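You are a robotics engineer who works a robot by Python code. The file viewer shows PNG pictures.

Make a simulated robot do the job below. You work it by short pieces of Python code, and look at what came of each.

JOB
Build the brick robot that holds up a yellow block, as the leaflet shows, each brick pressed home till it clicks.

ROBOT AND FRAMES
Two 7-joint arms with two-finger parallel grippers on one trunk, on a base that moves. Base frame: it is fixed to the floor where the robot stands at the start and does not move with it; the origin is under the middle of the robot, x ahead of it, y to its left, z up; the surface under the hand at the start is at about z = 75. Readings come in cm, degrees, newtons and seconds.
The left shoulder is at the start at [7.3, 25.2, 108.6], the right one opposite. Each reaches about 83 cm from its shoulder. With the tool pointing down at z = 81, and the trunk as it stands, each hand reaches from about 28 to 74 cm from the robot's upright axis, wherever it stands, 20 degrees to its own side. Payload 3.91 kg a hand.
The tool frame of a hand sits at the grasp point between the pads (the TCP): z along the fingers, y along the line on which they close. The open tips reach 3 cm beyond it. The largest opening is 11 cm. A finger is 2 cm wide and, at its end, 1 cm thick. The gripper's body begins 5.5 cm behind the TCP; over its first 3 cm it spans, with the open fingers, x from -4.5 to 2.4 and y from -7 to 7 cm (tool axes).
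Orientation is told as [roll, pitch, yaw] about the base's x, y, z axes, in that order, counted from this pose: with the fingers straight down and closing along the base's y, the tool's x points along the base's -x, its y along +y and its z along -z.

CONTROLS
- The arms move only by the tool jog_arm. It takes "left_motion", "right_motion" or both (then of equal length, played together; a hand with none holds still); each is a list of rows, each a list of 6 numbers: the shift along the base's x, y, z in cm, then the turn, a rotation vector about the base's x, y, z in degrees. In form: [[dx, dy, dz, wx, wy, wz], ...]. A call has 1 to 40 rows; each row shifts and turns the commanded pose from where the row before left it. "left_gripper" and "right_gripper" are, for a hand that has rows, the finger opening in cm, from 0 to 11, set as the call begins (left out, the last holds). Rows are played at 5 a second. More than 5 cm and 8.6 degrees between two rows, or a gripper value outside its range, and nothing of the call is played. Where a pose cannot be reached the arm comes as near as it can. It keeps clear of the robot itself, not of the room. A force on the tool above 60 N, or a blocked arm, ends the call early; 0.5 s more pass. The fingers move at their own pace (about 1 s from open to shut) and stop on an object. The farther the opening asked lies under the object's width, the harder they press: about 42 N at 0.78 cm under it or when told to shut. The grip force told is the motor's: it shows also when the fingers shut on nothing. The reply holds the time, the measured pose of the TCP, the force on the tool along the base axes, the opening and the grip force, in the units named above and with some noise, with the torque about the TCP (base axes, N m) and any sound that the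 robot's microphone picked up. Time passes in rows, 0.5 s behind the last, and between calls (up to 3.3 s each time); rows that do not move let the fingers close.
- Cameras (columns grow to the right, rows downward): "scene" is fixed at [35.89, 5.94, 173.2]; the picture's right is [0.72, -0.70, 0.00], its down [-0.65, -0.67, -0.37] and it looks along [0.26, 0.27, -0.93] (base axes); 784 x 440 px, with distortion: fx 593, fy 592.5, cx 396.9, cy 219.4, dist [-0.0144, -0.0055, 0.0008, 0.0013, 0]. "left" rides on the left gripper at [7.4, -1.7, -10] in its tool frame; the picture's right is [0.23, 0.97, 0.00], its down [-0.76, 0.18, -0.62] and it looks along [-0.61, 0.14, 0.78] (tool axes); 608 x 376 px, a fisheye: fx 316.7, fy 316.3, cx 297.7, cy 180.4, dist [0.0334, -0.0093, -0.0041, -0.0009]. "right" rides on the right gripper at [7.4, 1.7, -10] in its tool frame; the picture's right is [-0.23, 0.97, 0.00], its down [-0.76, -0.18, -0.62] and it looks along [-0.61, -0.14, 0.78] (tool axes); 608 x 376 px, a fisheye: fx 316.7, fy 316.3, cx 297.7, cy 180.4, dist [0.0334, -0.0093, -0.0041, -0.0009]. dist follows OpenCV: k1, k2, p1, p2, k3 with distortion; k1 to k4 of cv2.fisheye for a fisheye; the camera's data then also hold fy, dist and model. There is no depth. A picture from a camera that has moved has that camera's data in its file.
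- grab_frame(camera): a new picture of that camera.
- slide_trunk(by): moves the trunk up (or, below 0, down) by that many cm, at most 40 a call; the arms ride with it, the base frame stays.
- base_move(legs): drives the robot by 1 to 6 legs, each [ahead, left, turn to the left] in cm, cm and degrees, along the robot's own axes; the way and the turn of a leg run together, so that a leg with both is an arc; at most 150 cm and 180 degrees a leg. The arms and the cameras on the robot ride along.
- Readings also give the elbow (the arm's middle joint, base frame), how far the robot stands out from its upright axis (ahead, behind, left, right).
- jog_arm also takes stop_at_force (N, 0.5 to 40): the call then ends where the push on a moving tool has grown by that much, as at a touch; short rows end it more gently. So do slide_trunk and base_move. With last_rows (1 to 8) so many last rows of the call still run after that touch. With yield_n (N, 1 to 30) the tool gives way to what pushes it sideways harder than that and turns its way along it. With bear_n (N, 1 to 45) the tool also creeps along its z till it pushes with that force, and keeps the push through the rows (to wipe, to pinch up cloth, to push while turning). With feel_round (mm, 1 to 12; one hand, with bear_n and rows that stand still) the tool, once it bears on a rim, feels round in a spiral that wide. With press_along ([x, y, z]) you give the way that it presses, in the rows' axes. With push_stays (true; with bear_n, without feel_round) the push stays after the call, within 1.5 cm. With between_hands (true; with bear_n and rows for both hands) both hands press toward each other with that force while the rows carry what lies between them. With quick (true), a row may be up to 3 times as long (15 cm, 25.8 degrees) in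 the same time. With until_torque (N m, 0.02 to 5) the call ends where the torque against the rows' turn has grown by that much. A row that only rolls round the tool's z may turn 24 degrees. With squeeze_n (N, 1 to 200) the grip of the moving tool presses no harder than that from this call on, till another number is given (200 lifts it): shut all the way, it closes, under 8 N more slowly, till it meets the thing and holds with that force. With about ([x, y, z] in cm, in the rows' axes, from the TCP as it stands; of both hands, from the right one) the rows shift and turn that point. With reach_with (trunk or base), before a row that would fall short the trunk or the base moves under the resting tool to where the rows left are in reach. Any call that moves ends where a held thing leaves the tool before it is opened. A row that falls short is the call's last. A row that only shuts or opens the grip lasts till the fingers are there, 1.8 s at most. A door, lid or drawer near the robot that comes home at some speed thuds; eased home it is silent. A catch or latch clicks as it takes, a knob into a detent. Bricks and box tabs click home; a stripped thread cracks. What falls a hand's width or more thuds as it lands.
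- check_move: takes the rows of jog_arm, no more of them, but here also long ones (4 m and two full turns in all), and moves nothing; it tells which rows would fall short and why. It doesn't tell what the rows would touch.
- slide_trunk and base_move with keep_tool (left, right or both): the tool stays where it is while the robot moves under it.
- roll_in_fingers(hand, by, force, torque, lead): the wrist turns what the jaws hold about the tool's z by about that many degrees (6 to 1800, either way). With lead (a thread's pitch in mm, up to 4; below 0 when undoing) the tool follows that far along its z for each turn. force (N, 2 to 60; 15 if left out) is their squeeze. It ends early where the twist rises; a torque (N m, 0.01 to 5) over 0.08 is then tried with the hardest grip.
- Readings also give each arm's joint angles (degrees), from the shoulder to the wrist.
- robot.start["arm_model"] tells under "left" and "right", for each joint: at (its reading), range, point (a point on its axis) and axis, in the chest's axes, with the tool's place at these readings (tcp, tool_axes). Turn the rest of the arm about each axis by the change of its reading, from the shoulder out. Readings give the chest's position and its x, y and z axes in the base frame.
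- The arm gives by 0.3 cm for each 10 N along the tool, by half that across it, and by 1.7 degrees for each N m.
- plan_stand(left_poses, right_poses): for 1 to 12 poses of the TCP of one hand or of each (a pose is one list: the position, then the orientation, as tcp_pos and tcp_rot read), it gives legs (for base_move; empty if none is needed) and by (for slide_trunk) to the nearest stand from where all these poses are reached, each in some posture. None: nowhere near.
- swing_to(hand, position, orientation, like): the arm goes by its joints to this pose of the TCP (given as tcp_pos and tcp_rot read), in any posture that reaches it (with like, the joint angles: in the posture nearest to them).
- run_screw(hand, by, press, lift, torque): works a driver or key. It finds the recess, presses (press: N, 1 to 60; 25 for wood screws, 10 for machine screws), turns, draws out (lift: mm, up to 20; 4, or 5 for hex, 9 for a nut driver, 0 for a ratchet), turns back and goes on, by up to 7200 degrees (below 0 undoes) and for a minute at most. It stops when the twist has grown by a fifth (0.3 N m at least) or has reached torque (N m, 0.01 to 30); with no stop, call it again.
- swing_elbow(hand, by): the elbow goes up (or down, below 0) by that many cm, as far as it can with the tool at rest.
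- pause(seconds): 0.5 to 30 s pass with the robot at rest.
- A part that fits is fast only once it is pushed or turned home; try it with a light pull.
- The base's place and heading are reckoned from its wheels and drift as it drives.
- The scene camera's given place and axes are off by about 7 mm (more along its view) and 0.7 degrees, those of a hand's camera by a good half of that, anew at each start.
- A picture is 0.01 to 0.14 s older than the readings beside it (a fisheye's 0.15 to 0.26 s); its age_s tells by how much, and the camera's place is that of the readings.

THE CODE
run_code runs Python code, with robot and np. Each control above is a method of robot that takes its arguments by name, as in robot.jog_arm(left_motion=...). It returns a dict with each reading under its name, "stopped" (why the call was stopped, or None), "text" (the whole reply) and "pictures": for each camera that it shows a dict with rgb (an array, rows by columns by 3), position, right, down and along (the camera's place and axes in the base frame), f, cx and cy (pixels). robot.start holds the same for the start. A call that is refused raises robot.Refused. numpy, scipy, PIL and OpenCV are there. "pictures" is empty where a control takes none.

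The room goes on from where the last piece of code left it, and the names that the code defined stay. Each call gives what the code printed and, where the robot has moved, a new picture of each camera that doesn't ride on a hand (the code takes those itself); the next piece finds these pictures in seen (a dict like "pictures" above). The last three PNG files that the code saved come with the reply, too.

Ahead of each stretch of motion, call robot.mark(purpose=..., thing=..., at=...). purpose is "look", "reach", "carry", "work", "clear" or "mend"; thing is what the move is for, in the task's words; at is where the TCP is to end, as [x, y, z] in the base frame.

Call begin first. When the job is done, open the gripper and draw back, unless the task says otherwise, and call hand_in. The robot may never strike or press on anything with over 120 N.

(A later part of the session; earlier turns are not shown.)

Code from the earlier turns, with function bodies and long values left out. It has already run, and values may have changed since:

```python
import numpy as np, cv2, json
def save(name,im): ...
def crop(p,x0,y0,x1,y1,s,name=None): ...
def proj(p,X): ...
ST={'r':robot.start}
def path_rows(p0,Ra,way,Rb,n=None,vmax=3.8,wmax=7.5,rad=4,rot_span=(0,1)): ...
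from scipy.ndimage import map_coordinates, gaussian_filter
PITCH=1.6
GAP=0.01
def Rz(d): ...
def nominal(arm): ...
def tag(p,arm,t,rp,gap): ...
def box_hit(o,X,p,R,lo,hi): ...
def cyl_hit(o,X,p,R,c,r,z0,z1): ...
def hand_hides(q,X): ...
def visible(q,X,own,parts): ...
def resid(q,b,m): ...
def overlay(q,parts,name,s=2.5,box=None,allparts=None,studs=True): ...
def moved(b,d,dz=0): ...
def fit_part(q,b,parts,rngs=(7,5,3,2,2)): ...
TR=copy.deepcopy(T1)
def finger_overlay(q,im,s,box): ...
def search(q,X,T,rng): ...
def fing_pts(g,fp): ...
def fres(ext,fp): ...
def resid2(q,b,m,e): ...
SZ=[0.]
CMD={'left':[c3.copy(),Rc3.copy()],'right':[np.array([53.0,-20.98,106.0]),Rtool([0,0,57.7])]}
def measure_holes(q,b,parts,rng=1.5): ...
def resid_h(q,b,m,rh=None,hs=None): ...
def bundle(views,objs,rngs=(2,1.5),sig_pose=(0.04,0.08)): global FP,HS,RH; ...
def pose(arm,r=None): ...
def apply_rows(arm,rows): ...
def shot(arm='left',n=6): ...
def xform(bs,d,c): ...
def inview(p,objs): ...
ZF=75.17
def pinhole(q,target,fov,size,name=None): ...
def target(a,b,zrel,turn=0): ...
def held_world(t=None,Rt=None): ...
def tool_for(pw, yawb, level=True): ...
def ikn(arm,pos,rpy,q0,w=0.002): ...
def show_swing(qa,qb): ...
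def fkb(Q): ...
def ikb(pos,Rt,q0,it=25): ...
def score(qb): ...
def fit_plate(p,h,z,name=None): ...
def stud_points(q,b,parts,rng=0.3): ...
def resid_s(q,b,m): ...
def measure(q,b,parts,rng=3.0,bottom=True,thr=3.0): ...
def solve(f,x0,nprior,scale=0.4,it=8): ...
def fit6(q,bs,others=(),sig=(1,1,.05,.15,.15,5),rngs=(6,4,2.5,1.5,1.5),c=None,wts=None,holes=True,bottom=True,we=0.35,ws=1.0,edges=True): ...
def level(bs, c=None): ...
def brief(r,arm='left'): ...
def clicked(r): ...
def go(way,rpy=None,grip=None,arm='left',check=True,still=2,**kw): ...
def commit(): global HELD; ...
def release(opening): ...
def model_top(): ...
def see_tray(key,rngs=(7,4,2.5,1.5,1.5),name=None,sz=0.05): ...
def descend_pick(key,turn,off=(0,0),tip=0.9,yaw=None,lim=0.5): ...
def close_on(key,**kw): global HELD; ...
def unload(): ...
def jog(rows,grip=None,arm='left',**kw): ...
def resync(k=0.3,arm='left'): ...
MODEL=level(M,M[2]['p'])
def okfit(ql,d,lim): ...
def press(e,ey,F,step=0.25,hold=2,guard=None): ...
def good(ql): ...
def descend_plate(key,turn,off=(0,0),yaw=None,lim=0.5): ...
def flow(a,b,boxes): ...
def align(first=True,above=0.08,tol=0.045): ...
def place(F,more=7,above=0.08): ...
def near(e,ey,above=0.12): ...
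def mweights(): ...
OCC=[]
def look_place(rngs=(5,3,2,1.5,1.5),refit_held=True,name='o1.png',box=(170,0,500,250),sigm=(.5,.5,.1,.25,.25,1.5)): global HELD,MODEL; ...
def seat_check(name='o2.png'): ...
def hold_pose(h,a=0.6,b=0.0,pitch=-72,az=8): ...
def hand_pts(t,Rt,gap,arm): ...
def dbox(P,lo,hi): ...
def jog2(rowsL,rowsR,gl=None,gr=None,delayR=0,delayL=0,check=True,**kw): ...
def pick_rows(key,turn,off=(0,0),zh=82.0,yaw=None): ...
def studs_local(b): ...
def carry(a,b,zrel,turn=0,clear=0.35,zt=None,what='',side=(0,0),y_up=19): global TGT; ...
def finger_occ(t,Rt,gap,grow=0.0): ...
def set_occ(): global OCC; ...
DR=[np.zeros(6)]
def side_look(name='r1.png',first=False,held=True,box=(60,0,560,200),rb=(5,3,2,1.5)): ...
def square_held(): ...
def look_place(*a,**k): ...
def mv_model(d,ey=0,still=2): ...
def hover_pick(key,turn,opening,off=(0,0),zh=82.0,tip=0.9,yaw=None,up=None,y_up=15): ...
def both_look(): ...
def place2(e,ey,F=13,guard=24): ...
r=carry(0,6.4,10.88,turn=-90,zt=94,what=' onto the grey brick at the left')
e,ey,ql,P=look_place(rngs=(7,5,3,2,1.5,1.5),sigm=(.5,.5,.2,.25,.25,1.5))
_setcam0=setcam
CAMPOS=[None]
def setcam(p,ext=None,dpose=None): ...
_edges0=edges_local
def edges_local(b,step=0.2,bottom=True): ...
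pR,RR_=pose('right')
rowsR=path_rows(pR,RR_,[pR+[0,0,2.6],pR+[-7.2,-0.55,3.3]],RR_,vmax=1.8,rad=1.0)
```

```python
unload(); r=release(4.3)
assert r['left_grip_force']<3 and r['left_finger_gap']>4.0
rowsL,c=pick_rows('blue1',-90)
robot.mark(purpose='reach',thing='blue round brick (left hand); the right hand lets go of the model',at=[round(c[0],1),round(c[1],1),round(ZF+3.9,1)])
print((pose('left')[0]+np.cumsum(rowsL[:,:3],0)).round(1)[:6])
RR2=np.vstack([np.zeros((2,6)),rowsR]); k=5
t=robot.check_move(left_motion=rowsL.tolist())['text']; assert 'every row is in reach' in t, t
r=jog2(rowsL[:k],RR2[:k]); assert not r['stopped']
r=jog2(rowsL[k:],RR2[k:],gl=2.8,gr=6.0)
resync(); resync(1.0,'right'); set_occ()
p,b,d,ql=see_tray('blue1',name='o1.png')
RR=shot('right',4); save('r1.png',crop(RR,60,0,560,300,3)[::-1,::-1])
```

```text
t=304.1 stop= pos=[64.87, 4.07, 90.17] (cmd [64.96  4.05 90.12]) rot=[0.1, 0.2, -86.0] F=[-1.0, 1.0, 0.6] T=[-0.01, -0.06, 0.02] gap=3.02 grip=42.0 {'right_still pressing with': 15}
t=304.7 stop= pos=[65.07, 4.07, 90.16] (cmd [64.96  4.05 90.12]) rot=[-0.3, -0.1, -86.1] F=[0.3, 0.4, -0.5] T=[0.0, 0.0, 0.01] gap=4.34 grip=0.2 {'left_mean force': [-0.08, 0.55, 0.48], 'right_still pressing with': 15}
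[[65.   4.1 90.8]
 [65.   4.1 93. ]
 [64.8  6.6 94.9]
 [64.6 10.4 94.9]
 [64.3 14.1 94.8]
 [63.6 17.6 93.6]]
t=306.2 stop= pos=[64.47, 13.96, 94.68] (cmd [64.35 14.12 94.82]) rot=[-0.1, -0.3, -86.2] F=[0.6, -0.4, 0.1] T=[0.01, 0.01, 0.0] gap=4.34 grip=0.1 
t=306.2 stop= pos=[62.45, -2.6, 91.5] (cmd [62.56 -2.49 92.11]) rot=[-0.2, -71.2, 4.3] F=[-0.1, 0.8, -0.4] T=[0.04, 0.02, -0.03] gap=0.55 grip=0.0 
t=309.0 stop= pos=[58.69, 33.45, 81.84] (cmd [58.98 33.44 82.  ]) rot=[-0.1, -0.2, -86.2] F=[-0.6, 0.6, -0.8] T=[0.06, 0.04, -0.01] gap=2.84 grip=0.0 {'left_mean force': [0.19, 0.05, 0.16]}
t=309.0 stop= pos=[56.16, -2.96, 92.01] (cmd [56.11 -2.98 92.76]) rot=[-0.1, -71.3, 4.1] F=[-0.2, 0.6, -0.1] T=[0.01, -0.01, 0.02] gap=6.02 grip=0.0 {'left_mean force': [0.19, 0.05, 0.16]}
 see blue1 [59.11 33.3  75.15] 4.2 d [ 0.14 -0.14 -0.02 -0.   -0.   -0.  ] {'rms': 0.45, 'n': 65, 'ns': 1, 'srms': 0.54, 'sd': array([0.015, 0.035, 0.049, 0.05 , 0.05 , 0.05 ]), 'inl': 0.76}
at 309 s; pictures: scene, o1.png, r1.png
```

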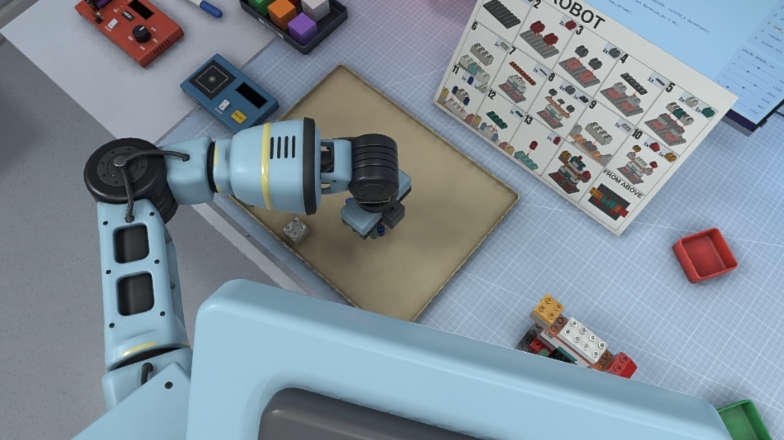

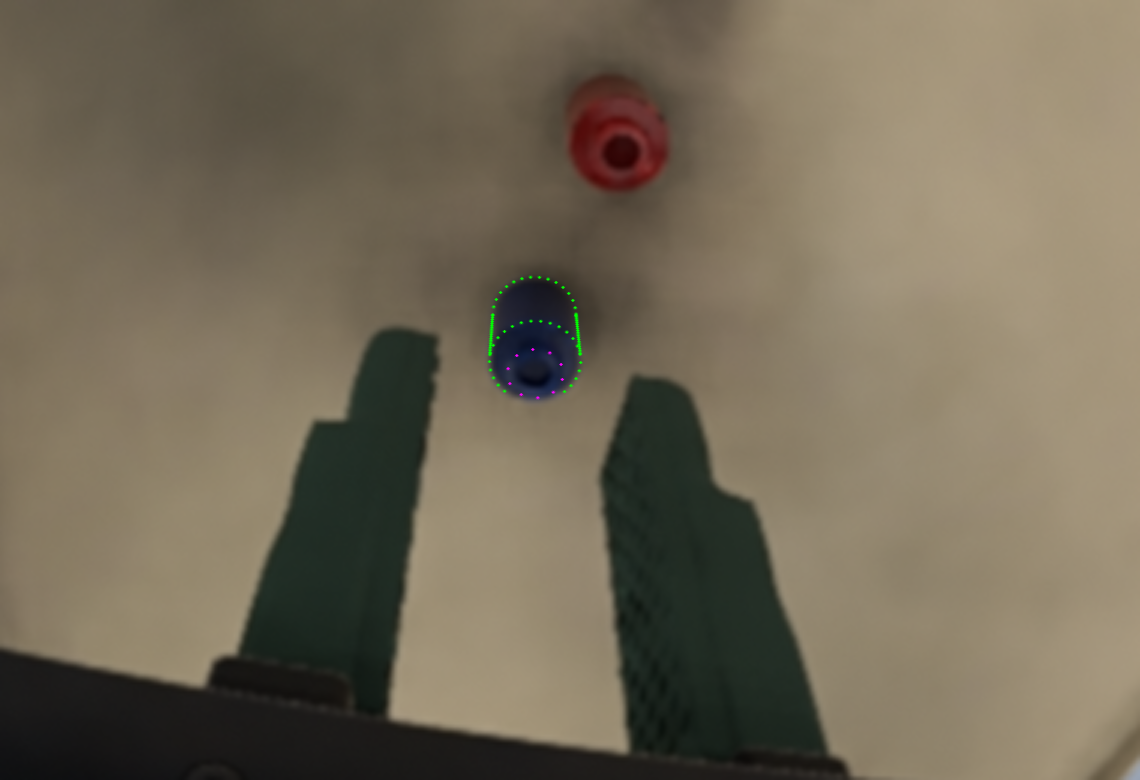

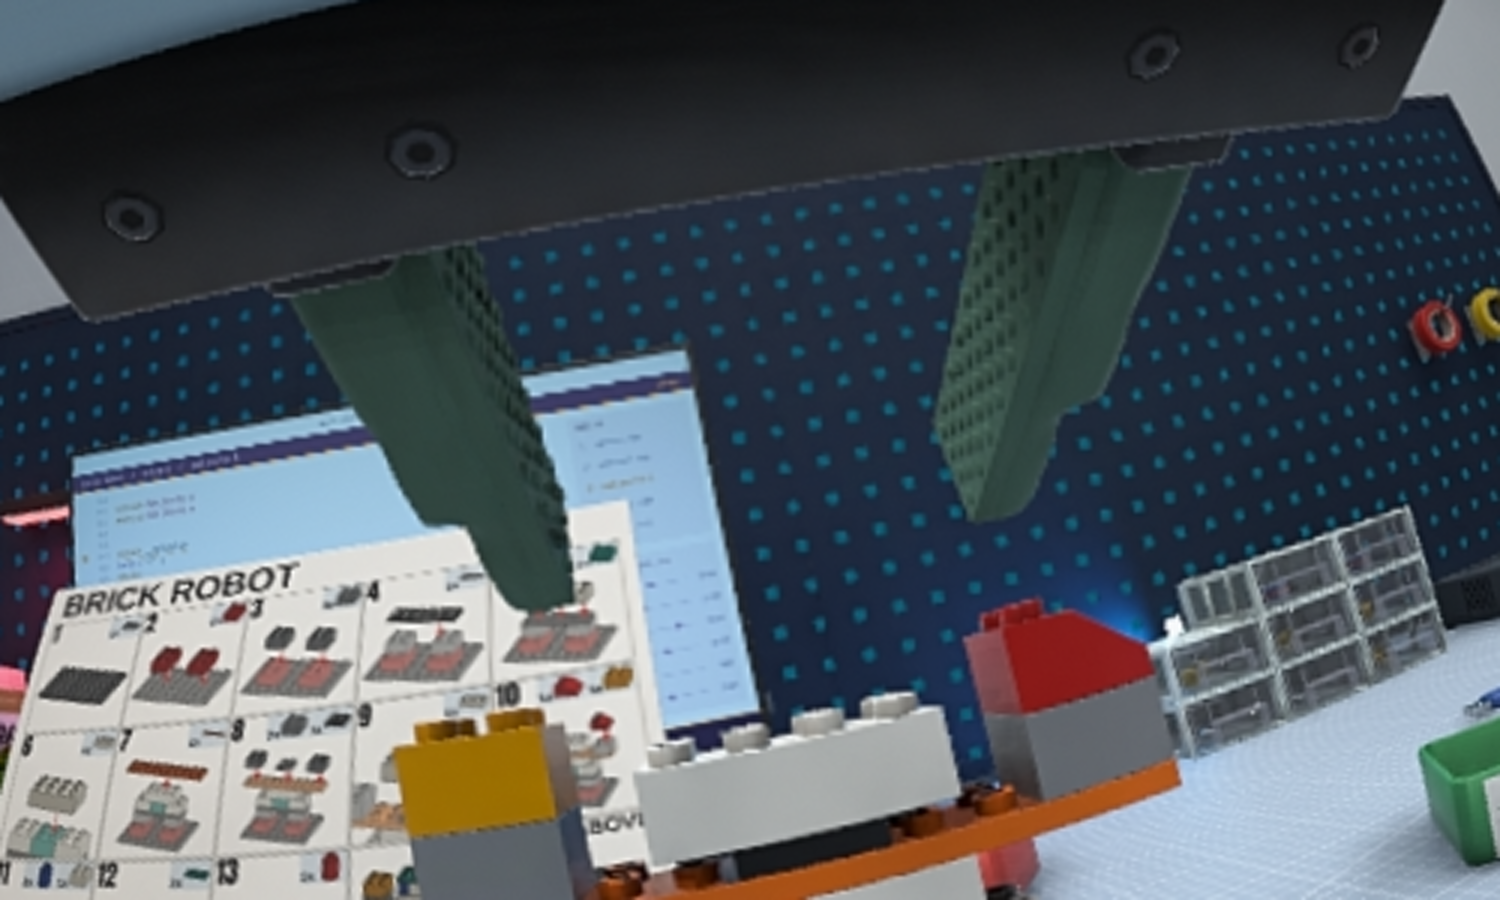

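```python
def see_round(key,name='o1.png',sz=0.05,rngs=(7,4,2.5,1.5,1.5)):
    p=shot(n=8); p['tcp'],p['Rt']=p['read']; q=setcam(p); oth=[TR[j] for j in TR if j!=key]
    (b,),d,ql=fit6(q,[TR[key]],oth,sig=(1,1,sz,.05,.05,.05),rngs=rngs)
    pt=p['Rt'].T@(b['p']-p['tcp']); print(' see',key,b['p'].round(2),'in tool',pt.round(2),'d',d.round(2),ql)
    overlay(q,[b],name,4,(180,0,420,240),allparts=[b]+oth); 
    if ql['n']<25 or ql['inl']<0.55 or np.hypot(*d[:2])>0.6: raise RuntimeError('check the round brick')
    TR[key]=b; return b,pt
def descend_round(key,off=(0,0),tip=0.9):
    b,pt=see_round(key); c=b['p']+b['R']@[off[0],off[1],0]; z=CMD['left'][0][2]
    r=go([[c[0],c[1],z-0.7],[c[0],c[1],ZF+3+tip]],[0,0,-85.8],vmax=1.0,rad=.5,rot_span=(0,.4),stop_at_force=4,still=1)
    if r['stopped']: raise RuntimeError('touched')
    return see_round(key,sz=0.08,rngs=(4,2.5,1.5,1.5))
b,pt=descend_round('blue1')
```

```text
see blue1 [58.9  33.35 75.15] in tool [-0.09  0.21  6.69] d [-0.08 -0.09 -0.02 -0.   -0.   -0.  ] {'rms': 0.46, 'n': 63, 'ns': 1, 'srms': 0.44, 'sd': array([0.015, 0.035, 0.049, 0.05 , 0.05 , 0.05 ]), 'inl': 0.77}
t=310.8 stop= pos=[58.83, 33.22, 79.12] (cmd [58.9  33.35 79.07]) rot=[0.1, 0.0, -85.7] F=[-0.9, 0.2, 0.5] T=[0.01, -0.02, 0.02] gap=2.84 grip=0.0 
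 see blue1 [58.96 33.23 75.11] in tool [0.   0.13 4.01] d [ 0.07 -0.11 -0.04 -0.   -0.    0.  ] {'rms': 0.52, 'n': 44, 'ns': 1, 'srms': 0.5, 'sd': array([0.021, 0.049, 0.074, 0.05 , 0.05 , 0.05 ]), 'inl': 0.76}
at 311 s; pictures: scene, o1.png
```

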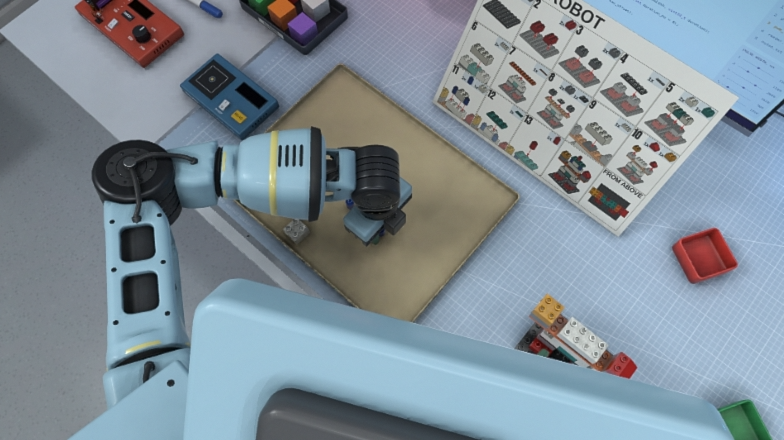

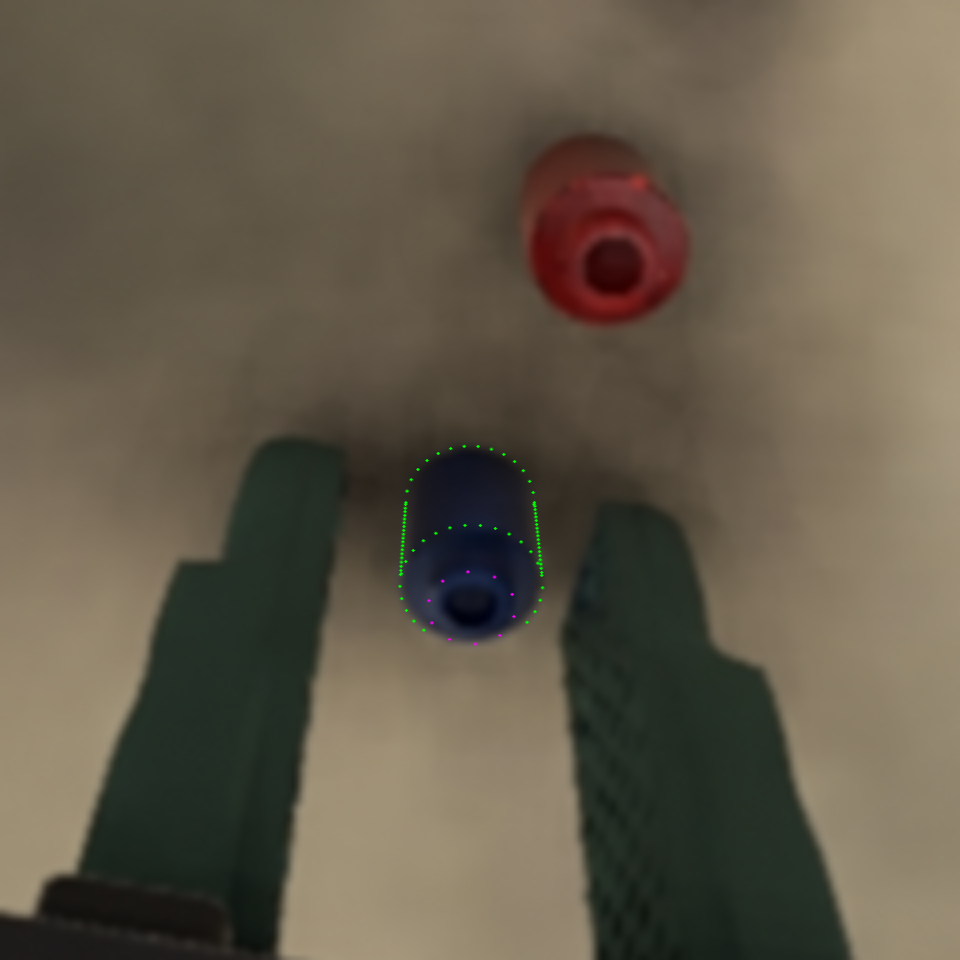

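```python
def close_round(key,pt,zwant=3.85):
    global HELD
    t,Rt=pose('left'); d=Rt@np.array([0,0.8*pt[1],np.clip(pt[2]-zwant,0,0.15)])
    r=jog([[*d,0,0,0]],grip=0); p=shot(n=8); p['tcp'],p['Rt']=p['read']; q=setcam(p); t,Rt=p['read']; b=dict(TR[key])
    p0=Rt.T@(b['p']-t); p0[1]=-0.02; b['p']=t+Rt@p0; b['R']=Rt@np.array([[0,1,0],[1,0,0],[0,0,-1.]])
    (b,),d,ql=fit6(q,[b],[],sig=(.05,.2,.06,.3,.1,.05),rngs=(4,2.5,1.5,1.5))
    HELD=dict(b); HELD['p']=Rt.T@(b['p']-t); HELD['R']=Rt.T@b['R']; HELD['key']=key
    print(' held',HELD['p'].round(3),'d',d.round(2),ql); overlay(q,[b],'o2.png',5,(200,60,400,220)); TR.pop(key)
    if not 1.1<r['left_finger_gap']<1.7: raise RuntimeError('odd grip')
close_round('blue1',pt)
```

```text
t=311.4 stop= pos=[59.05, 33.25, 79.03] (cmd [59.   33.35 78.92]) rot=[0.1, 0.0, -85.7] F=[0.3, 0.4, 2.2] T=[0.01, 0.02, -0.01] gap=1.43 grip=42.3 
 held [-0.084 -0.016  3.913] d [ 0.01 -0.07  0.01  0.01  0.    0.  ] {'rms': 0.26, 'n': 15, 'ns': 0, 'srms': 0, 'sd': array([0.046, 0.049, 0.059, 0.298, 0.1  , 0.05 ]), 'inl': 1.0}
at 311 s; pictures: scene, o2.png
```

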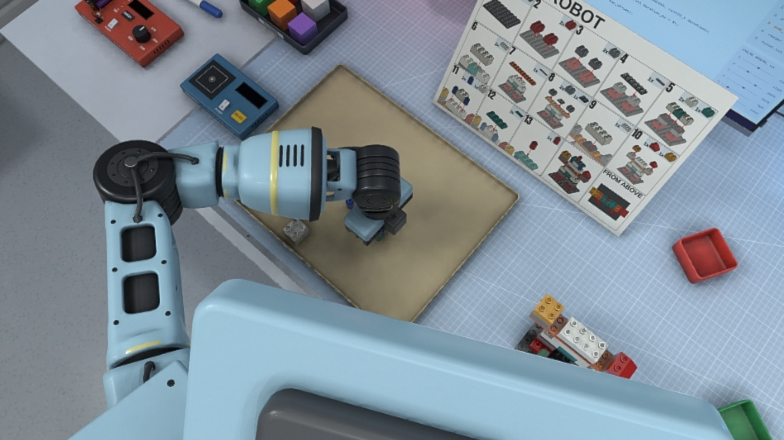

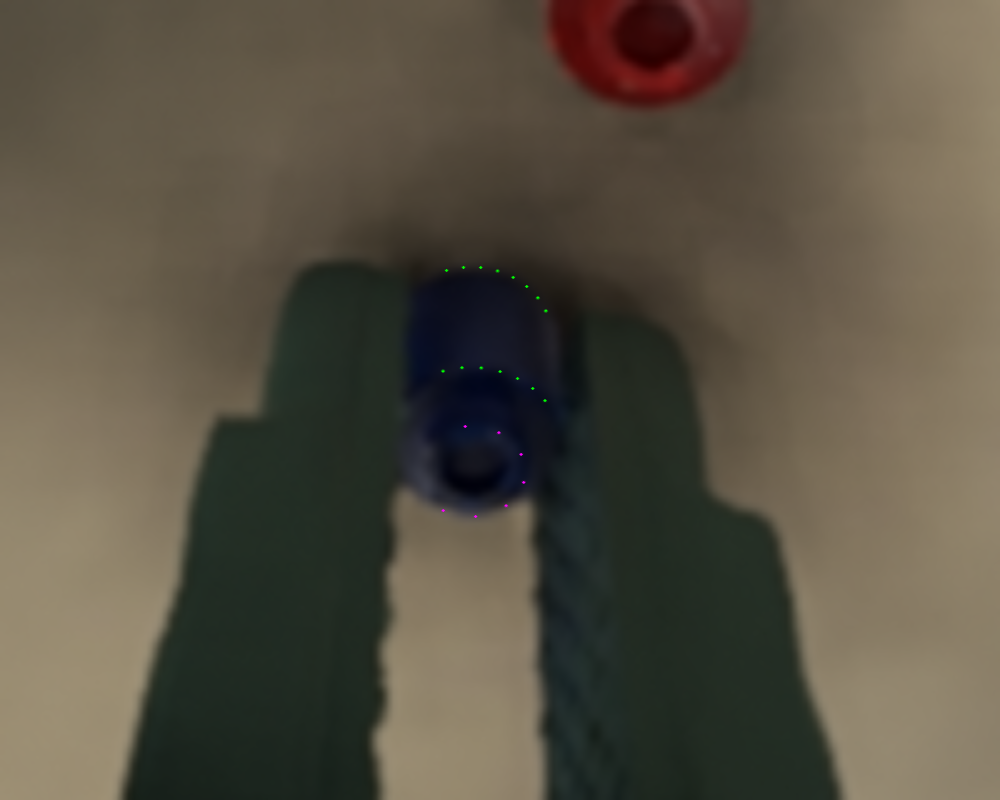

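```python
square_held()
r=carry(-0.8,-2.4,11.52,turn=0,what=' to the right eye')
e,ey,ql,P=look_place(rngs=(7,5,3,2,1.5,1.5),sigm=(.5,.5,.2,.25,.25,1.5))
rel=side_look(first=True,box=(170,0,470,140))
RR=shot('right',8); save('r2.png',crop(RR,200,0,400,120,7)[::-1,::-1])
```

```text
t=315.3 stop= pos=[64.73, -4.72, 91.68] (cmd [64.8  -4.71 91.73]) rot=[0.1, 0.0, -85.7] F=[0.4, -0.2, 0.0] T=[0.01, -0.01, 0.0] gap=1.43 grip=42.3 {'left_mean force': [-0.36, -0.14, -0.05]}
 model d [-0.07  0.07 -0.03 -0.08  0.01 -0.3 ] {'rms': 0.21, 'n': 392, 'ns': 15, 'srms': 0.19, 'sd': array([0.017, 0.014, 0.045, 0.153, 0.13 , 0.246]), 'inl': 0.99}
 held [-0.084 -0.016  3.913] d [ 0.06 -0.03  0.    0.01  0.    0.  ] {'rms': 0.24, 'n': 13, 'ns': 0, 'srms': 0, 'sd': array([0.074, 0.031, 0.025, 0.149, 0.15 , 0.05 ]), 'inl': 1.0}
 to go [-0.126  0.103 -0.814] yaw -0.3 | plate [65.36 -2.27 74.84] 4.05
 side: brick vs seat [0.071 0.06  0.907] dh [ 0.    0.13  0.09  0.03  0.   -0.  ] {'rms': 0.2, 'n': 25, 'ns': 0, 'srms': 0, 'sd': array([0.03 , 0.015, 0.02 , 0.297, 0.1  , 0.1  ]), 'inl': 1.0}
 side: model [-0.12  0.39 -0.05  0.01  0.37 -0.01] {'rms': 0.3, 'n': 446, 'ns': 0, 'srms': 0, 'sd': array([0.013, 0.006, 0.003, 0.032, 0.156, 0.122]), 'inl': 0.94}
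at 315 s; pictures: scene, o1.png, r1.png, r2.png
```

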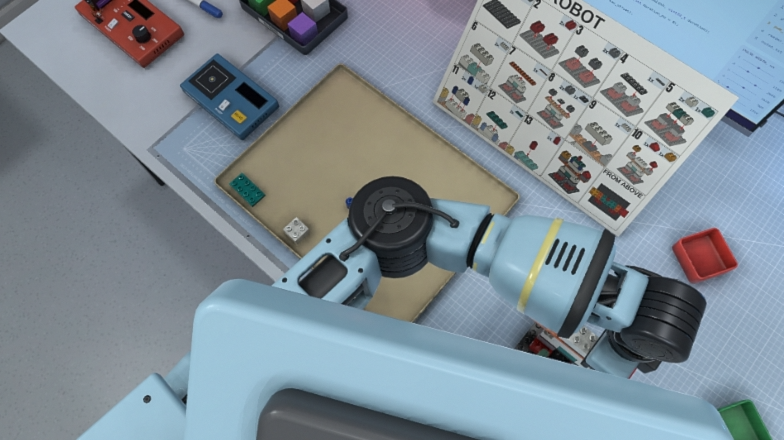

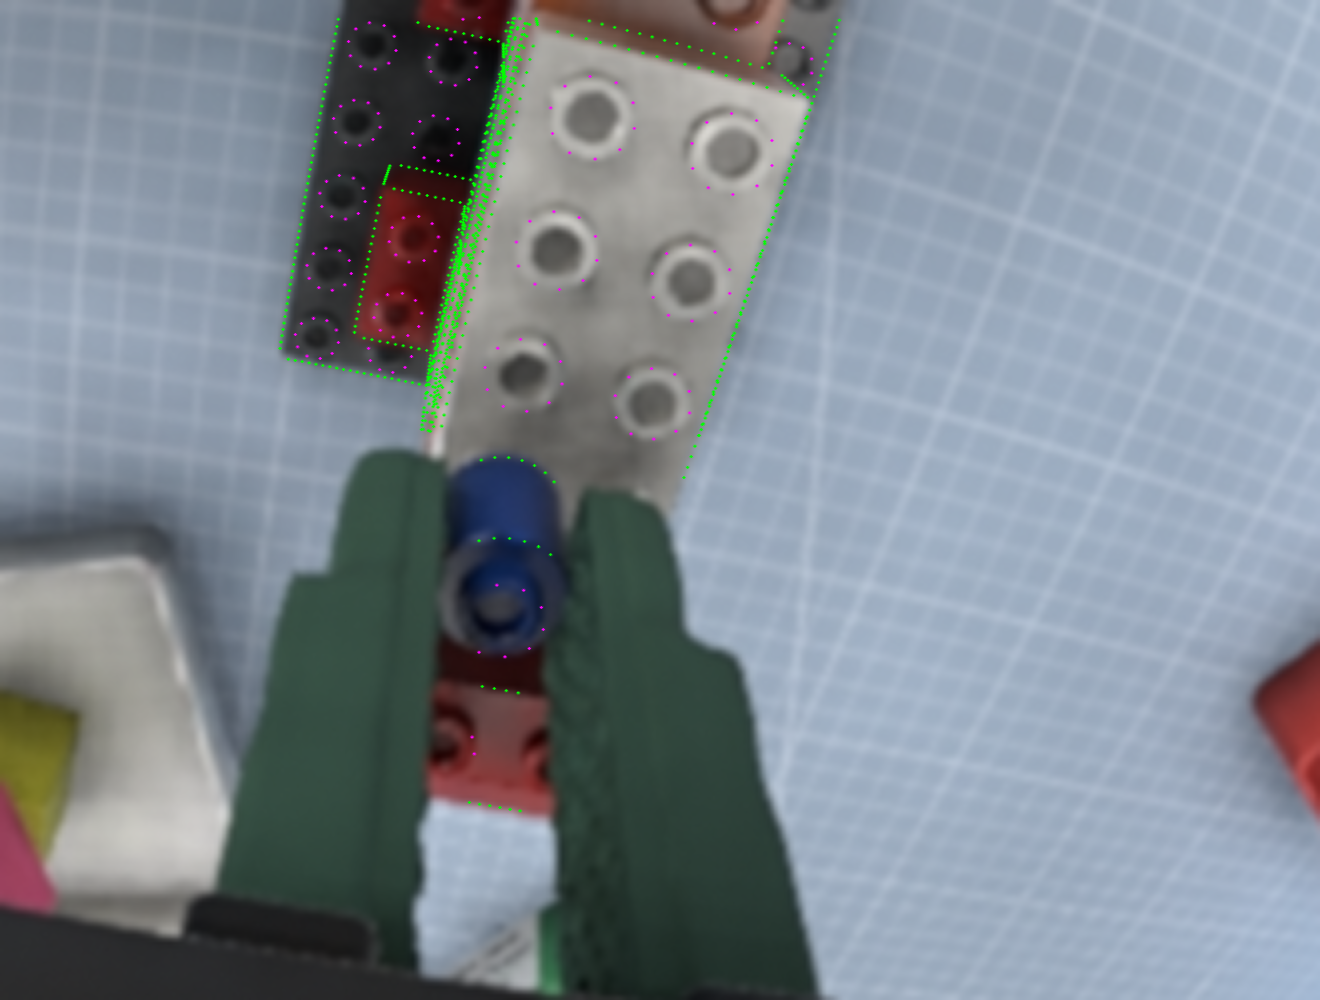

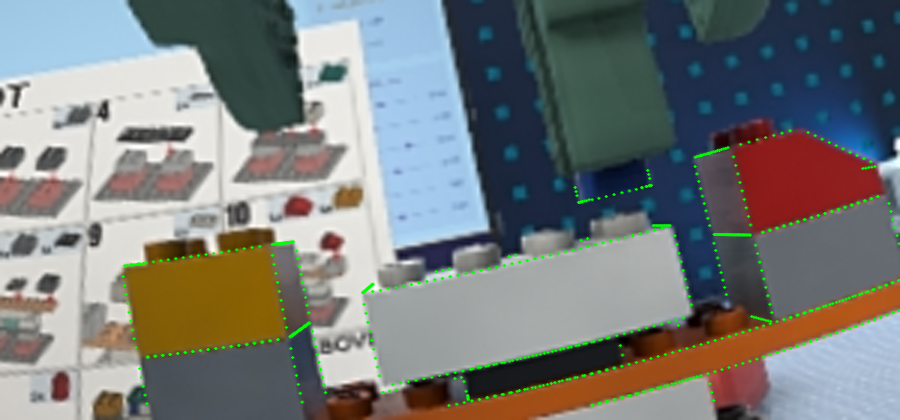

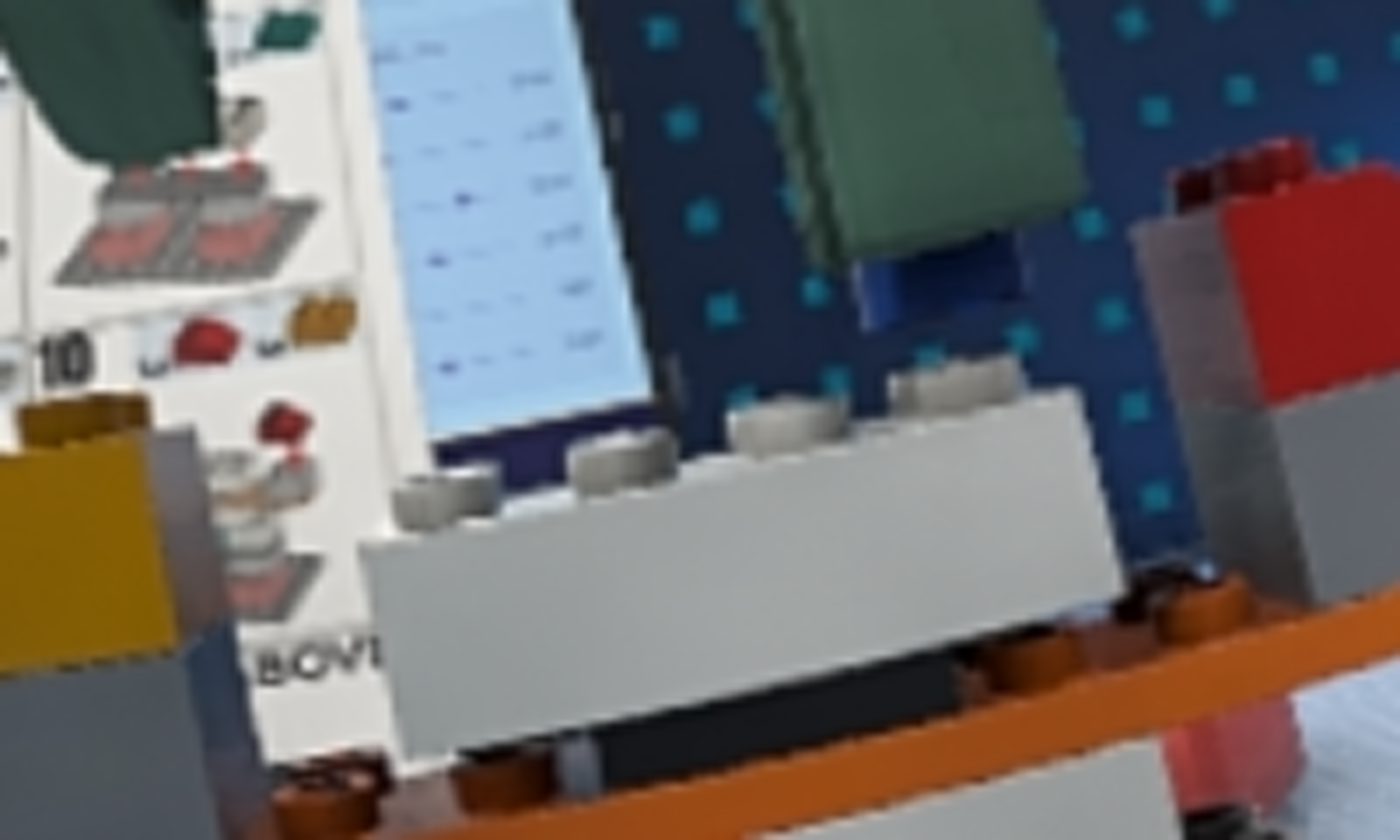

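```python
def joint_round(name='o1.png',tilt=0.7,show=True):
    global MODEL
    r=ST['r']; t,Rt=pose('left'); hb=held_world(); pw,Rw=target(*TGT)
    pl=shot(n=8); ql_=setcam(pl)
    M,d,ql=fit6(ql_,MODEL,[hb]+OCC,sig=(.5,.5,.1,.25,.25,1.5),rngs=(5,3,2,1.5,1.5),c=pw,wts=mweights()); MODEL=level(M,pw+d[:3])
    qL=dict(ql_); qL.pop('tcp_c'); occL=finger_occ(t,Rt,1.86,0.0)
    pr=shot('right',8); pr['tcp'],pr['Rt']=pr['read']; qR=setcam(pr); B=M[0]; c=B['p']+B['R']@[-1.6,0,9.5]
    occ=finger_occ(t,Rt,r['left_finger_gap'],0.1); n=len(M)
    G=xform(M+[hb]+occ,DR[0],c); _,dr,qr=fit6(qR,G[:n],G[n:],sig=(.4,.6,.6,.6,.6,.6),rngs=(5,3,2,1.5),c=c+DR[0][:3],holes=False,we=1.0)
    toR=lambda bs: xform(xform(bs,DR[0],c),dr,c+DR[0][:3])
    GM=toR(M+occ); x=np.zeros(4); ax=Rt[:,1]
    def mk(x): return xform([hb],np.r_[Rt@x[:3],ax*x[3]],hb['p'])[0]
    for rg in (3.5,2.5,1.5,1.5):
        h=mk(x); hr=toR([h])[0]
        CAMPOS[0]=qL['position']; mL=measure(qL,h,[h]+occL,rg); sL=stud_points(qL,h,[h],0.2)
        CAMPOS[0]=qR['position']; mR=measure(qR,hr,[hr]+GM,rg)
        def f(x):
            h=mk(x); o=[[x[0]/0.3*.4,(HELD['p'][1]+x[1]+0.025)/0.025*.4,x[2]/0.15*.4,x[3]/tilt*.4]]
            if mL is not None: o.append(resid2(qL,h,mL,SZ[0])*0.5)
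            if sL is not None: o.append(resid_s(qL,h,sL))
            if mR is not None: o.append(resid2(qR,toR([h])[0],mR,SZ[0])*0.7)
            return np.concatenate(o)
        x,res,cov=solve(f,x,4,scale=0.25*max(1,rg-1))
    h=mk(x); rel=B['R'].T@(h['p']-B['p'])-[TGT[0],TGT[1],B['h']+TGT[2]]
    print(' joint rel',rel.round(3),'x',x.round(3),'sd',np.sqrt(np.diag(cov)).round(3),'n',0 if mL is None else len(mL['w']),0 if sL is None else 1,0 if mR is None else len(mR['w']),'rms',np.sqrt(np.mean(res**2)).round(2),'| model',d.round(2),ql['inl'],qr['inl'])
    if show:
        CAMPOS[0]=qL['position']; overlay(qL,[h],name,8,(240,80,360,190),allparts=[h]+occL)
        CAMPOS[0]=qR['position']; hr=toR([h])[0]; u=proj(qR,hr['p'][None])[0].astype(int); y0=max(0,u[1]-30)
        save('r1.png',overlay(qR,[hr]+GM[:n],None,10,(u[0]-55,y0,u[0]+55,y0+65),allparts=[hr]+GM,studs=False)[::-1,::-1])
    DR[0]=DR[0]+dr; HELD['p']=HELD['p']+x[:3]
    return -(MODEL[0]['R']@rel),rel
e,rel=joint_round(); print(HELD['p'])
```

```text
joint rel [0.004 0.099 0.904] x [ 0.176 -0.056 -0.091  3.053] sd [0.019 0.012 0.022 0.8  ] n 35 1 33 rms 0.29 | model [-0.    0.   -0.   -0.09  0.01 -0.04] 0.99 0.95
[ 0.09159823 -0.07205842  3.82198241]
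at 315 s; pictures: o1.png, r1.png
```

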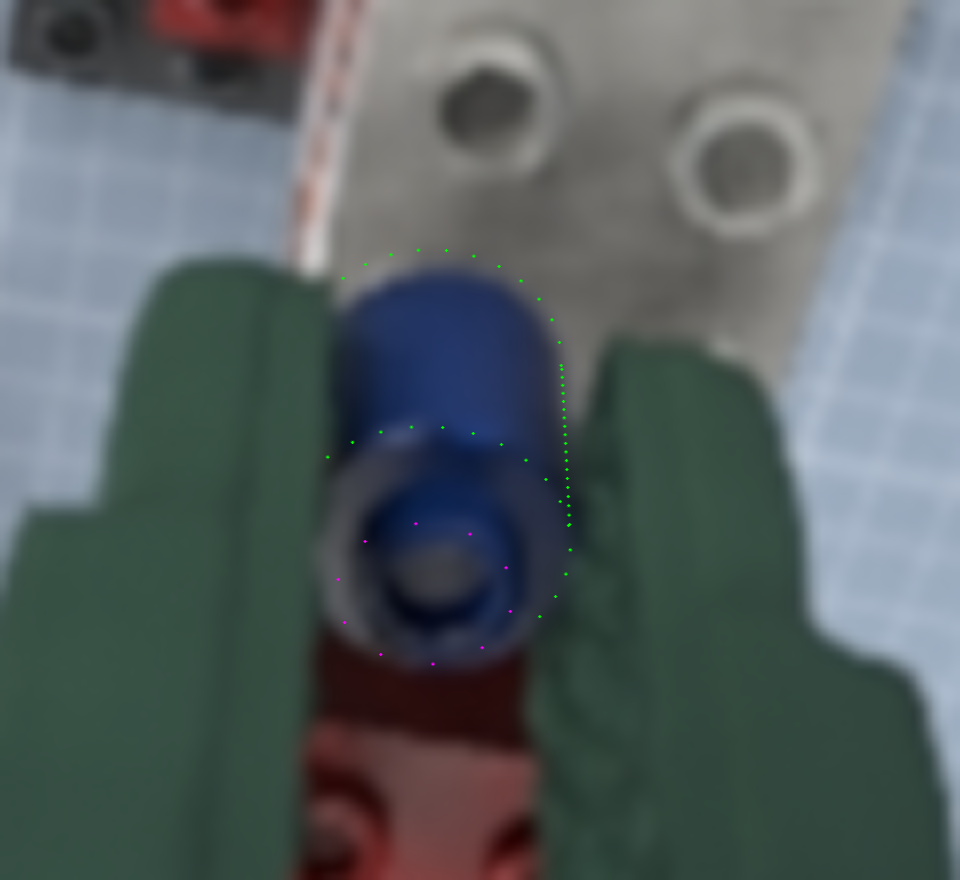

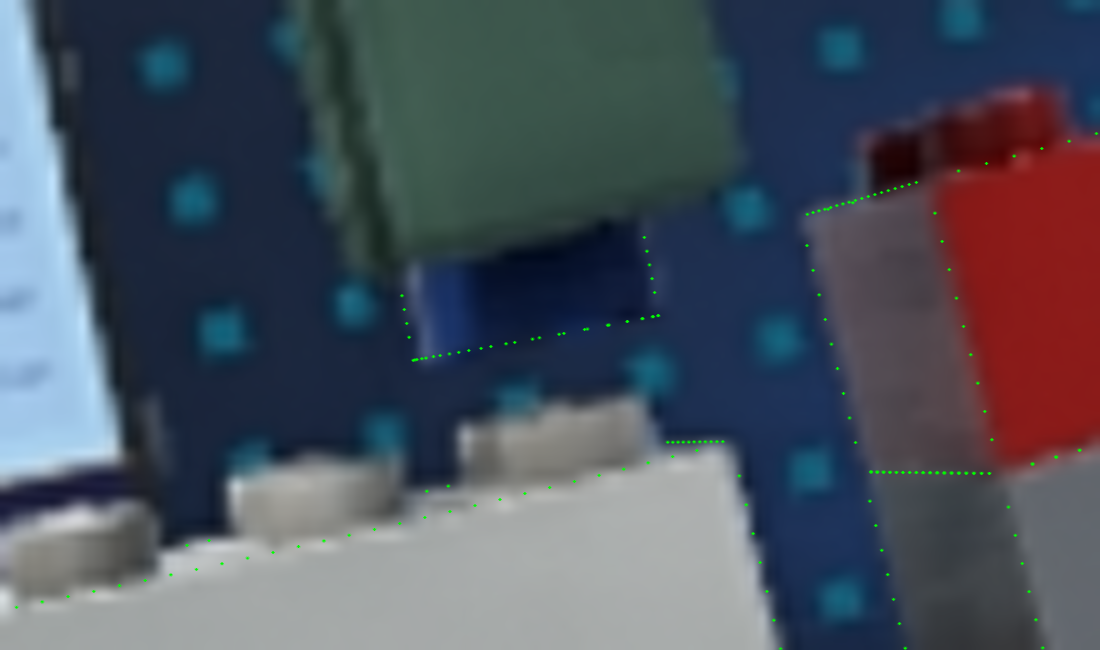

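```python
HELD['p']=np.array([-0.084,-0.016,3.913])
def views():
    global MODEL
    r=ST['r']; t,Rt=pose('left'); hb=held_world(); pw,Rw=target(*TGT)
    pl=shot(n=8); qL=setcam(pl)
    M,d,ql=fit6(qL,MODEL,[hb]+OCC,sig=(.5,.5,.1,.25,.25,1.5),rngs=(5,3,2,1.5,1.5),c=pw,wts=mweights()); MODEL=level(M,pw+d[:3])
    pr=shot('right',8); pr['tcp'],pr['Rt']=pr['read']; qR=setcam(pr); B=M[0]; c=B['p']+B['R']@[-1.6,0,9.5]
    occ=finger_occ(t,Rt,r['left_finger_gap'],0.1); n=len(M)
    G=xform(M+[hb]+occ,DR[0],c); GR,dr,qr=fit6(qR,G[:n],G[n:],sig=(.4,.6,.6,.6,.6,.6),rngs=(5,3,2,1.5),c=c+DR[0][:3],holes=False,we=1.0); DR[0]=DR[0]+dr
    print(' model',d.round(2),ql['n'],ql['ns'],ql['inl'],qr['n'],qr['inl'])
    return qL,M[0],qR,GR[0],hb
def sample(q,X):
    uv=proj(q,X.reshape(-1,3)).reshape(X.shape[:-1]+(2,))
    return np.stack([map_coordinates(q['rgb'][...,k].astype(float),[uv[...,1],uv[...,0]],order=3,mode='nearest') for k in range(3)],-1)
def side_ortho(qR,BR,a,w=1.6,z0=-0.6,z1=1.9,res=0.005):
    bb=np.arange(w,-w,-res); zz=np.arange(z1,z0,-res); Z,Bm=np.meshgrid(zz,bb,indexing='ij')
    X=BR['p']+np.stack([0*Z+a,TGT[1]+Bm,BR['h']+TGT[2]+Z],-1)@BR['R'].T
    return sample(qR,X),bb,zz
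def top_ortho(qL,BL,z,w=1.3,res=0.005):
    aa=np.arange(-w,w,res); bb=np.arange(w,-w,-res); Bm,Am=np.meshgrid(bb,aa,indexing='ij')
    X=BL['p']+np.stack([TGT[0]+Am,TGT[1]+Bm,0*Am+BL['h']+TGT[2]+z],-1)@BL['R'].T
    return sample(qL,X),aa,bb
qL,BL,qR,BR,hb=views()
im,bb,zz=side_ortho(qR,BR,TGT[0])
for z in (1.05,1.2,1.35):
    i=np.argmin(abs(zz-z)); row=im[i-8:i+8].mean(0)
    print(z,[(round(bb[j],2),row[j].round().astype(int).tolist()) for j in list(range(110,200,8))+list(range(440,530,8))])
v=np.clip((im/255)**0.7*255,0,255).astype(np.uint8).copy()
for b_ in (-0.79,0,0.79): j=np.argmin(abs(bb-b_)); v[::6,j]=(0,255,0)
for z_ in (0,0.45,0.9): i=np.argmin(abs(zz-z_)); v[i,::6]=(0,255,0)
save('r1.png',cv2.resize(v,None,fx=1.6,fy=1.6))
im2,aa,b2=top_ortho(qL,BL,0.9); v=np.clip(im2,0,255).astype(np.uint8).copy()
for an in np.linspace(0,6.283,60): cv2.circle(v,(int((0.79*np.cos(an)+1.3)/.005),int((1.3-0.79*np.sin(an))/.005)),1,(0,255,0),-1)
save('o1.png',cv2.resize(v,None,fx=1.6,fy=1.6))
```

```text
model [-0.   -0.   -0.   -0.09  0.01 -0.  ] 390 15 0.99 445 0.95
1.05 [(np.float64(1.05), [24, 35, 58]), (np.float64(1.01), [23, 35, 58]), (np.float64(0.97), [22, 34, 57]), (np.float64(0.93), [21, 33, 57]), (np.float64(0.89), [22, 34, 60]), (np.float64(0.85), [34, 48, 77]), (np.float64(0.81), [59, 74, 107]), (np.float64(0.77), [63, 80, 118]), (np.float64(0.73), [47, 66, 109]), (np.float64(0.69), [34, 55, 102]), (np.float64(0.65), [28, 50, 99]), (np.float64(0.61), [26, 49, 98]), (np.float64(-0.6), [15, 26, 56]), (np.float64(-0.64), [16, 27, 57]), (np.float64(-0.68), [25, 37, 67]), (np.float64(-0.72), [39, 52, 83]), (np.float64(-0.76), [42, 57, 88]), (np.float64(-0.8), [37, 52, 84]), (np.float64(-0.84), [31, 47, 78]), (np.float64(-0.88), [28, 44, 76]), (np.float64(-0.92), [28, 45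, 76]), (np.float64(-0.96), [29, 45, 76]), (np.float64(-1.0), [29, 45, 76]), (np.float64(-1.04), [29, 45, 76])]
1.2 [(np.float64(1.05), [20, 38, 60]), (np.float64(1.01), [20, 35, 57]), (np.float64(0.97), [20, 33, 55]), (np.float64(0.93), [23, 35, 58]), (np.float64(0.89), [30, 41, 65]), (np.float64(0.85), [39, 51, 78]), (np.float64(0.81), [51, 65, 95]), (np.float64(0.77), [55, 71, 107]), (np.float64(0.73), [47, 65, 106]), (np.float64(0.69), [36, 56, 102]), (np.float64(0.65), [28, 50, 98]), (np.float64(0.61), [25, 48, 97]), (np.float64(-0.6), [13, 23, 51]), (np.float64(-0.64), [15, 25, 54]), (np.float64(-0.68), [20, 31, 59]), (np.float64(-0.72), [29, 41, 69]), (np.float64(-0.76), [35, 48, 78]), (np.float64(-0.8), [36, 50, 80]), (np.float64(-0.84), [32, 47, 78]), (np.float64(-0.88), [29, 45, 75]), (np.float64(-0.92), [28, 44, 74]), (np.float64(-0.96), [29, 44, 75]), (np.float64(-1.0), [29, 44, 75]), (np.float64(-1.04), [29, 44, 75])]
1.35 [(np.float64(1.05), [18, 52, 74]), (np.float64(1.01), [17, 40, 61]), (np.float64(0.97), [17, 33, 53]), (np.float64(0.93), [19, 31, 52]), (np.float64(0.89), [26, 37, 58]), (np.float64(0.85), [41, 52, 76]), (np.float64(0.81), [60, 72, 99]), (np.float64(0.77), [62, 76, 108]), (np.float64(0.73), [45, 62, 98]), (np.float64(0.69), [33, 51, 93]), (np.float64(0.65), [28, 48, 92]), (np.float64(0.61), [24, 46, 92]), (np.float64(-0.6), [11, 20, 46]), (np.float64(-0.64), [13, 23, 48]), (np.float64(-0.68), [21, 32, 57]), (np.float64(-0.72), [34, 45, 70]), (np.float64(-0.76), [38, 50, 76]), (np.float64(-0.8), [34, 47, 74]), (np.float64(-0.84), [31, 45, 73]), (np.float64(-0.88), [30, 45, 73]), (np.float64(-0.92), [29, 44, 73]), (np.float64(-0.96), [29, 44, 73]), (np.float64(-1.0), [29, 45, 74]), (np.float64(-1.04), [29, 45, 74])]
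at 315 s; pictures: r1.png, o1.png
```

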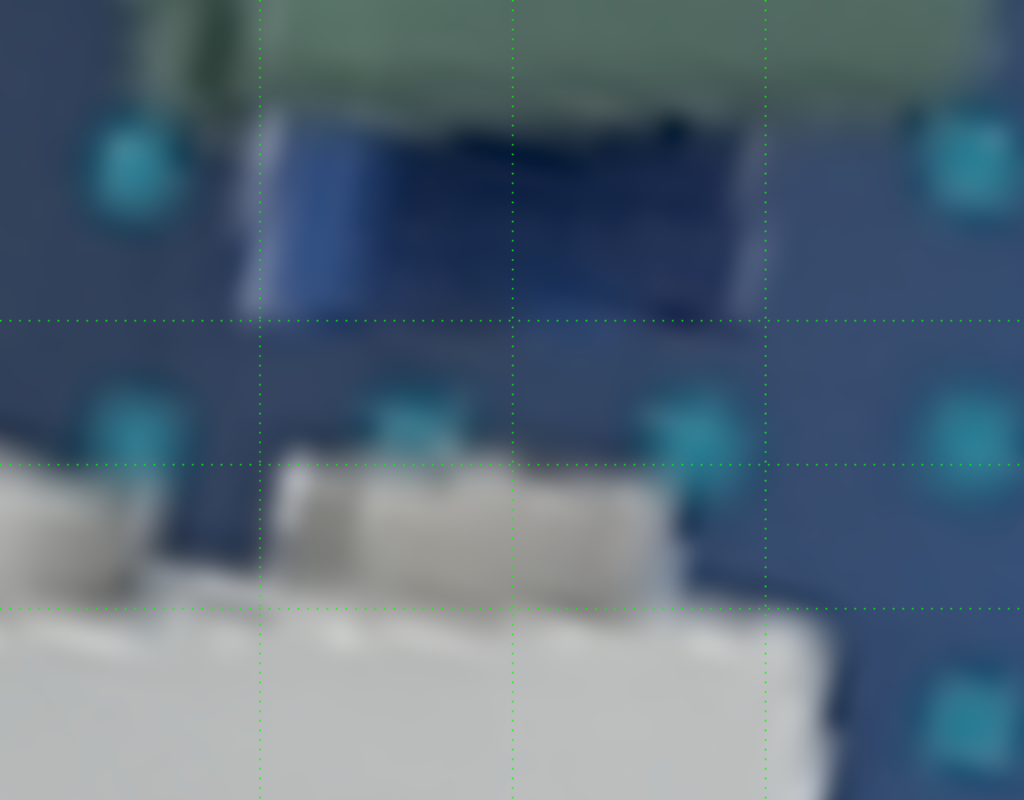

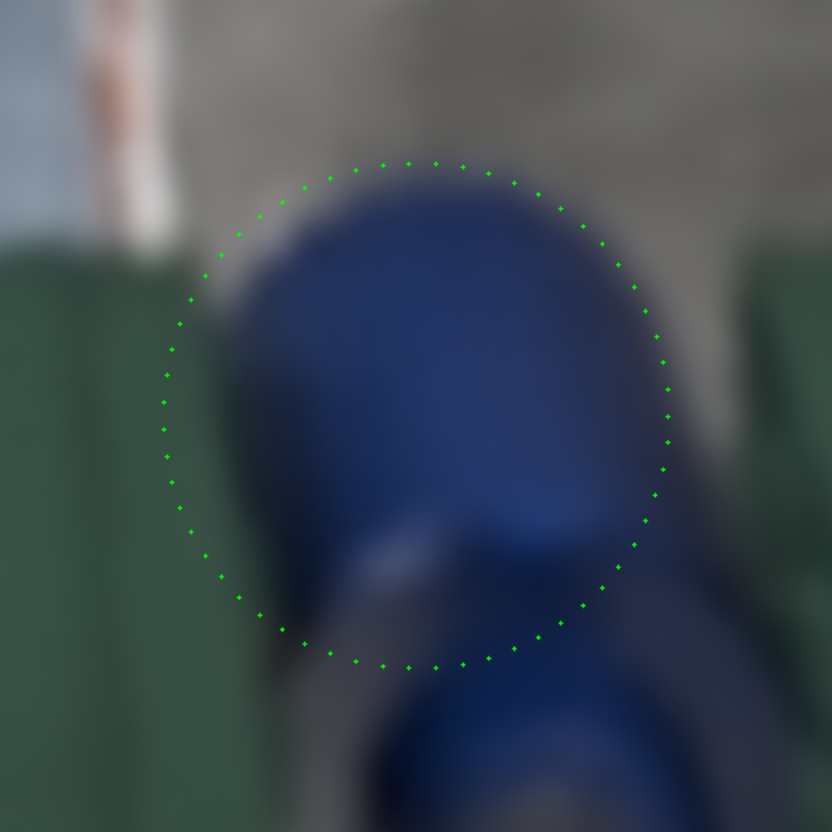

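```python
HELD['p']=np.array([0.016,-0.04,3.83])
def look_round(show=True):
    qL,BL,qR,BR,hb=views(); rel=BL['R'].T@(hb['p']-BL['p'])-[TGT[0],TGT[1],BL['h']+TGT[2]]
    im,bb,zz=side_ortho(qR,BR,TGT[0]+rel[0]); m=(zz>rel[2]+0.15)&(zz<rel[2]+0.45); row=im[m].mean(0)[:,0]
    pk=[bb[k][np.argmax(row[k])] for k in (np.abs(bb-rel[1]-0.77)<0.16,np.abs(bb-rel[1]+0.77)<0.16)]
    print(' rel by the left camera',rel.round(3),'| side rims',np.round(pk,3),'-> b',round(np.mean(pk),3))
    if show:
        v=np.clip((im/255)**0.7*255,0,255).astype(np.uint8).copy()
        for b_ in (-0.79,0,0.79): v[::6,np.argmin(abs(bb-b_))]=(0,255,0)
        for z_ in (0,0.45): v[np.argmin(abs(zz-z_)),::6]=(0,255,0)
        v[np.argmin(abs(zz-rel[2])),::6]=(255,0,255)
        im2,aa,b2=top_ortho(qL,BL,rel[2],w=1.25); w=np.clip((im2/255)**0.8*255,0,255).astype(np.uint8).copy()
        for an in np.linspace(0,6.283,60): cv2.circle(w,(int((0.78*np.cos(an)+1.25)/.005),int((1.25-0.78*np.sin(an))/.005)),1,(0,255,0),-1)
        save('o1.png',np.hstack([v[:500],w[:500]]))
    return rel,np.mean(pk)
hb=held_world(); pw,Rw=target(*TGT); e=pw-hb['p']; print(e)
near(e,0,0.1); rel,bs=look_round()
```

```text
[-0.03525697 -0.02726824 -0.8964867 ]
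t=316.3 stop= pos=[64.76, -4.76, 91.46] (cmd [64.77 -4.73 91.37]) rot=[0.1, 0.0, -85.7] F=[-0.6, -0.1, -0.7] T=[-0.04, 0.02, 0.02] gap=1.43 grip=42.5 {'left_mean force': [0.28, -0.09, 0.12]}
 model [-0.06 -0.06 -0.03 -0.06 -0.01  0.2 ] 402 14 0.98 440 0.95
 rel by the left camera [0.062 0.059 0.567] | side rims [ 0.81 -0.74] -> b 0.035
at 316 s; pictures: scene, o1.png
```

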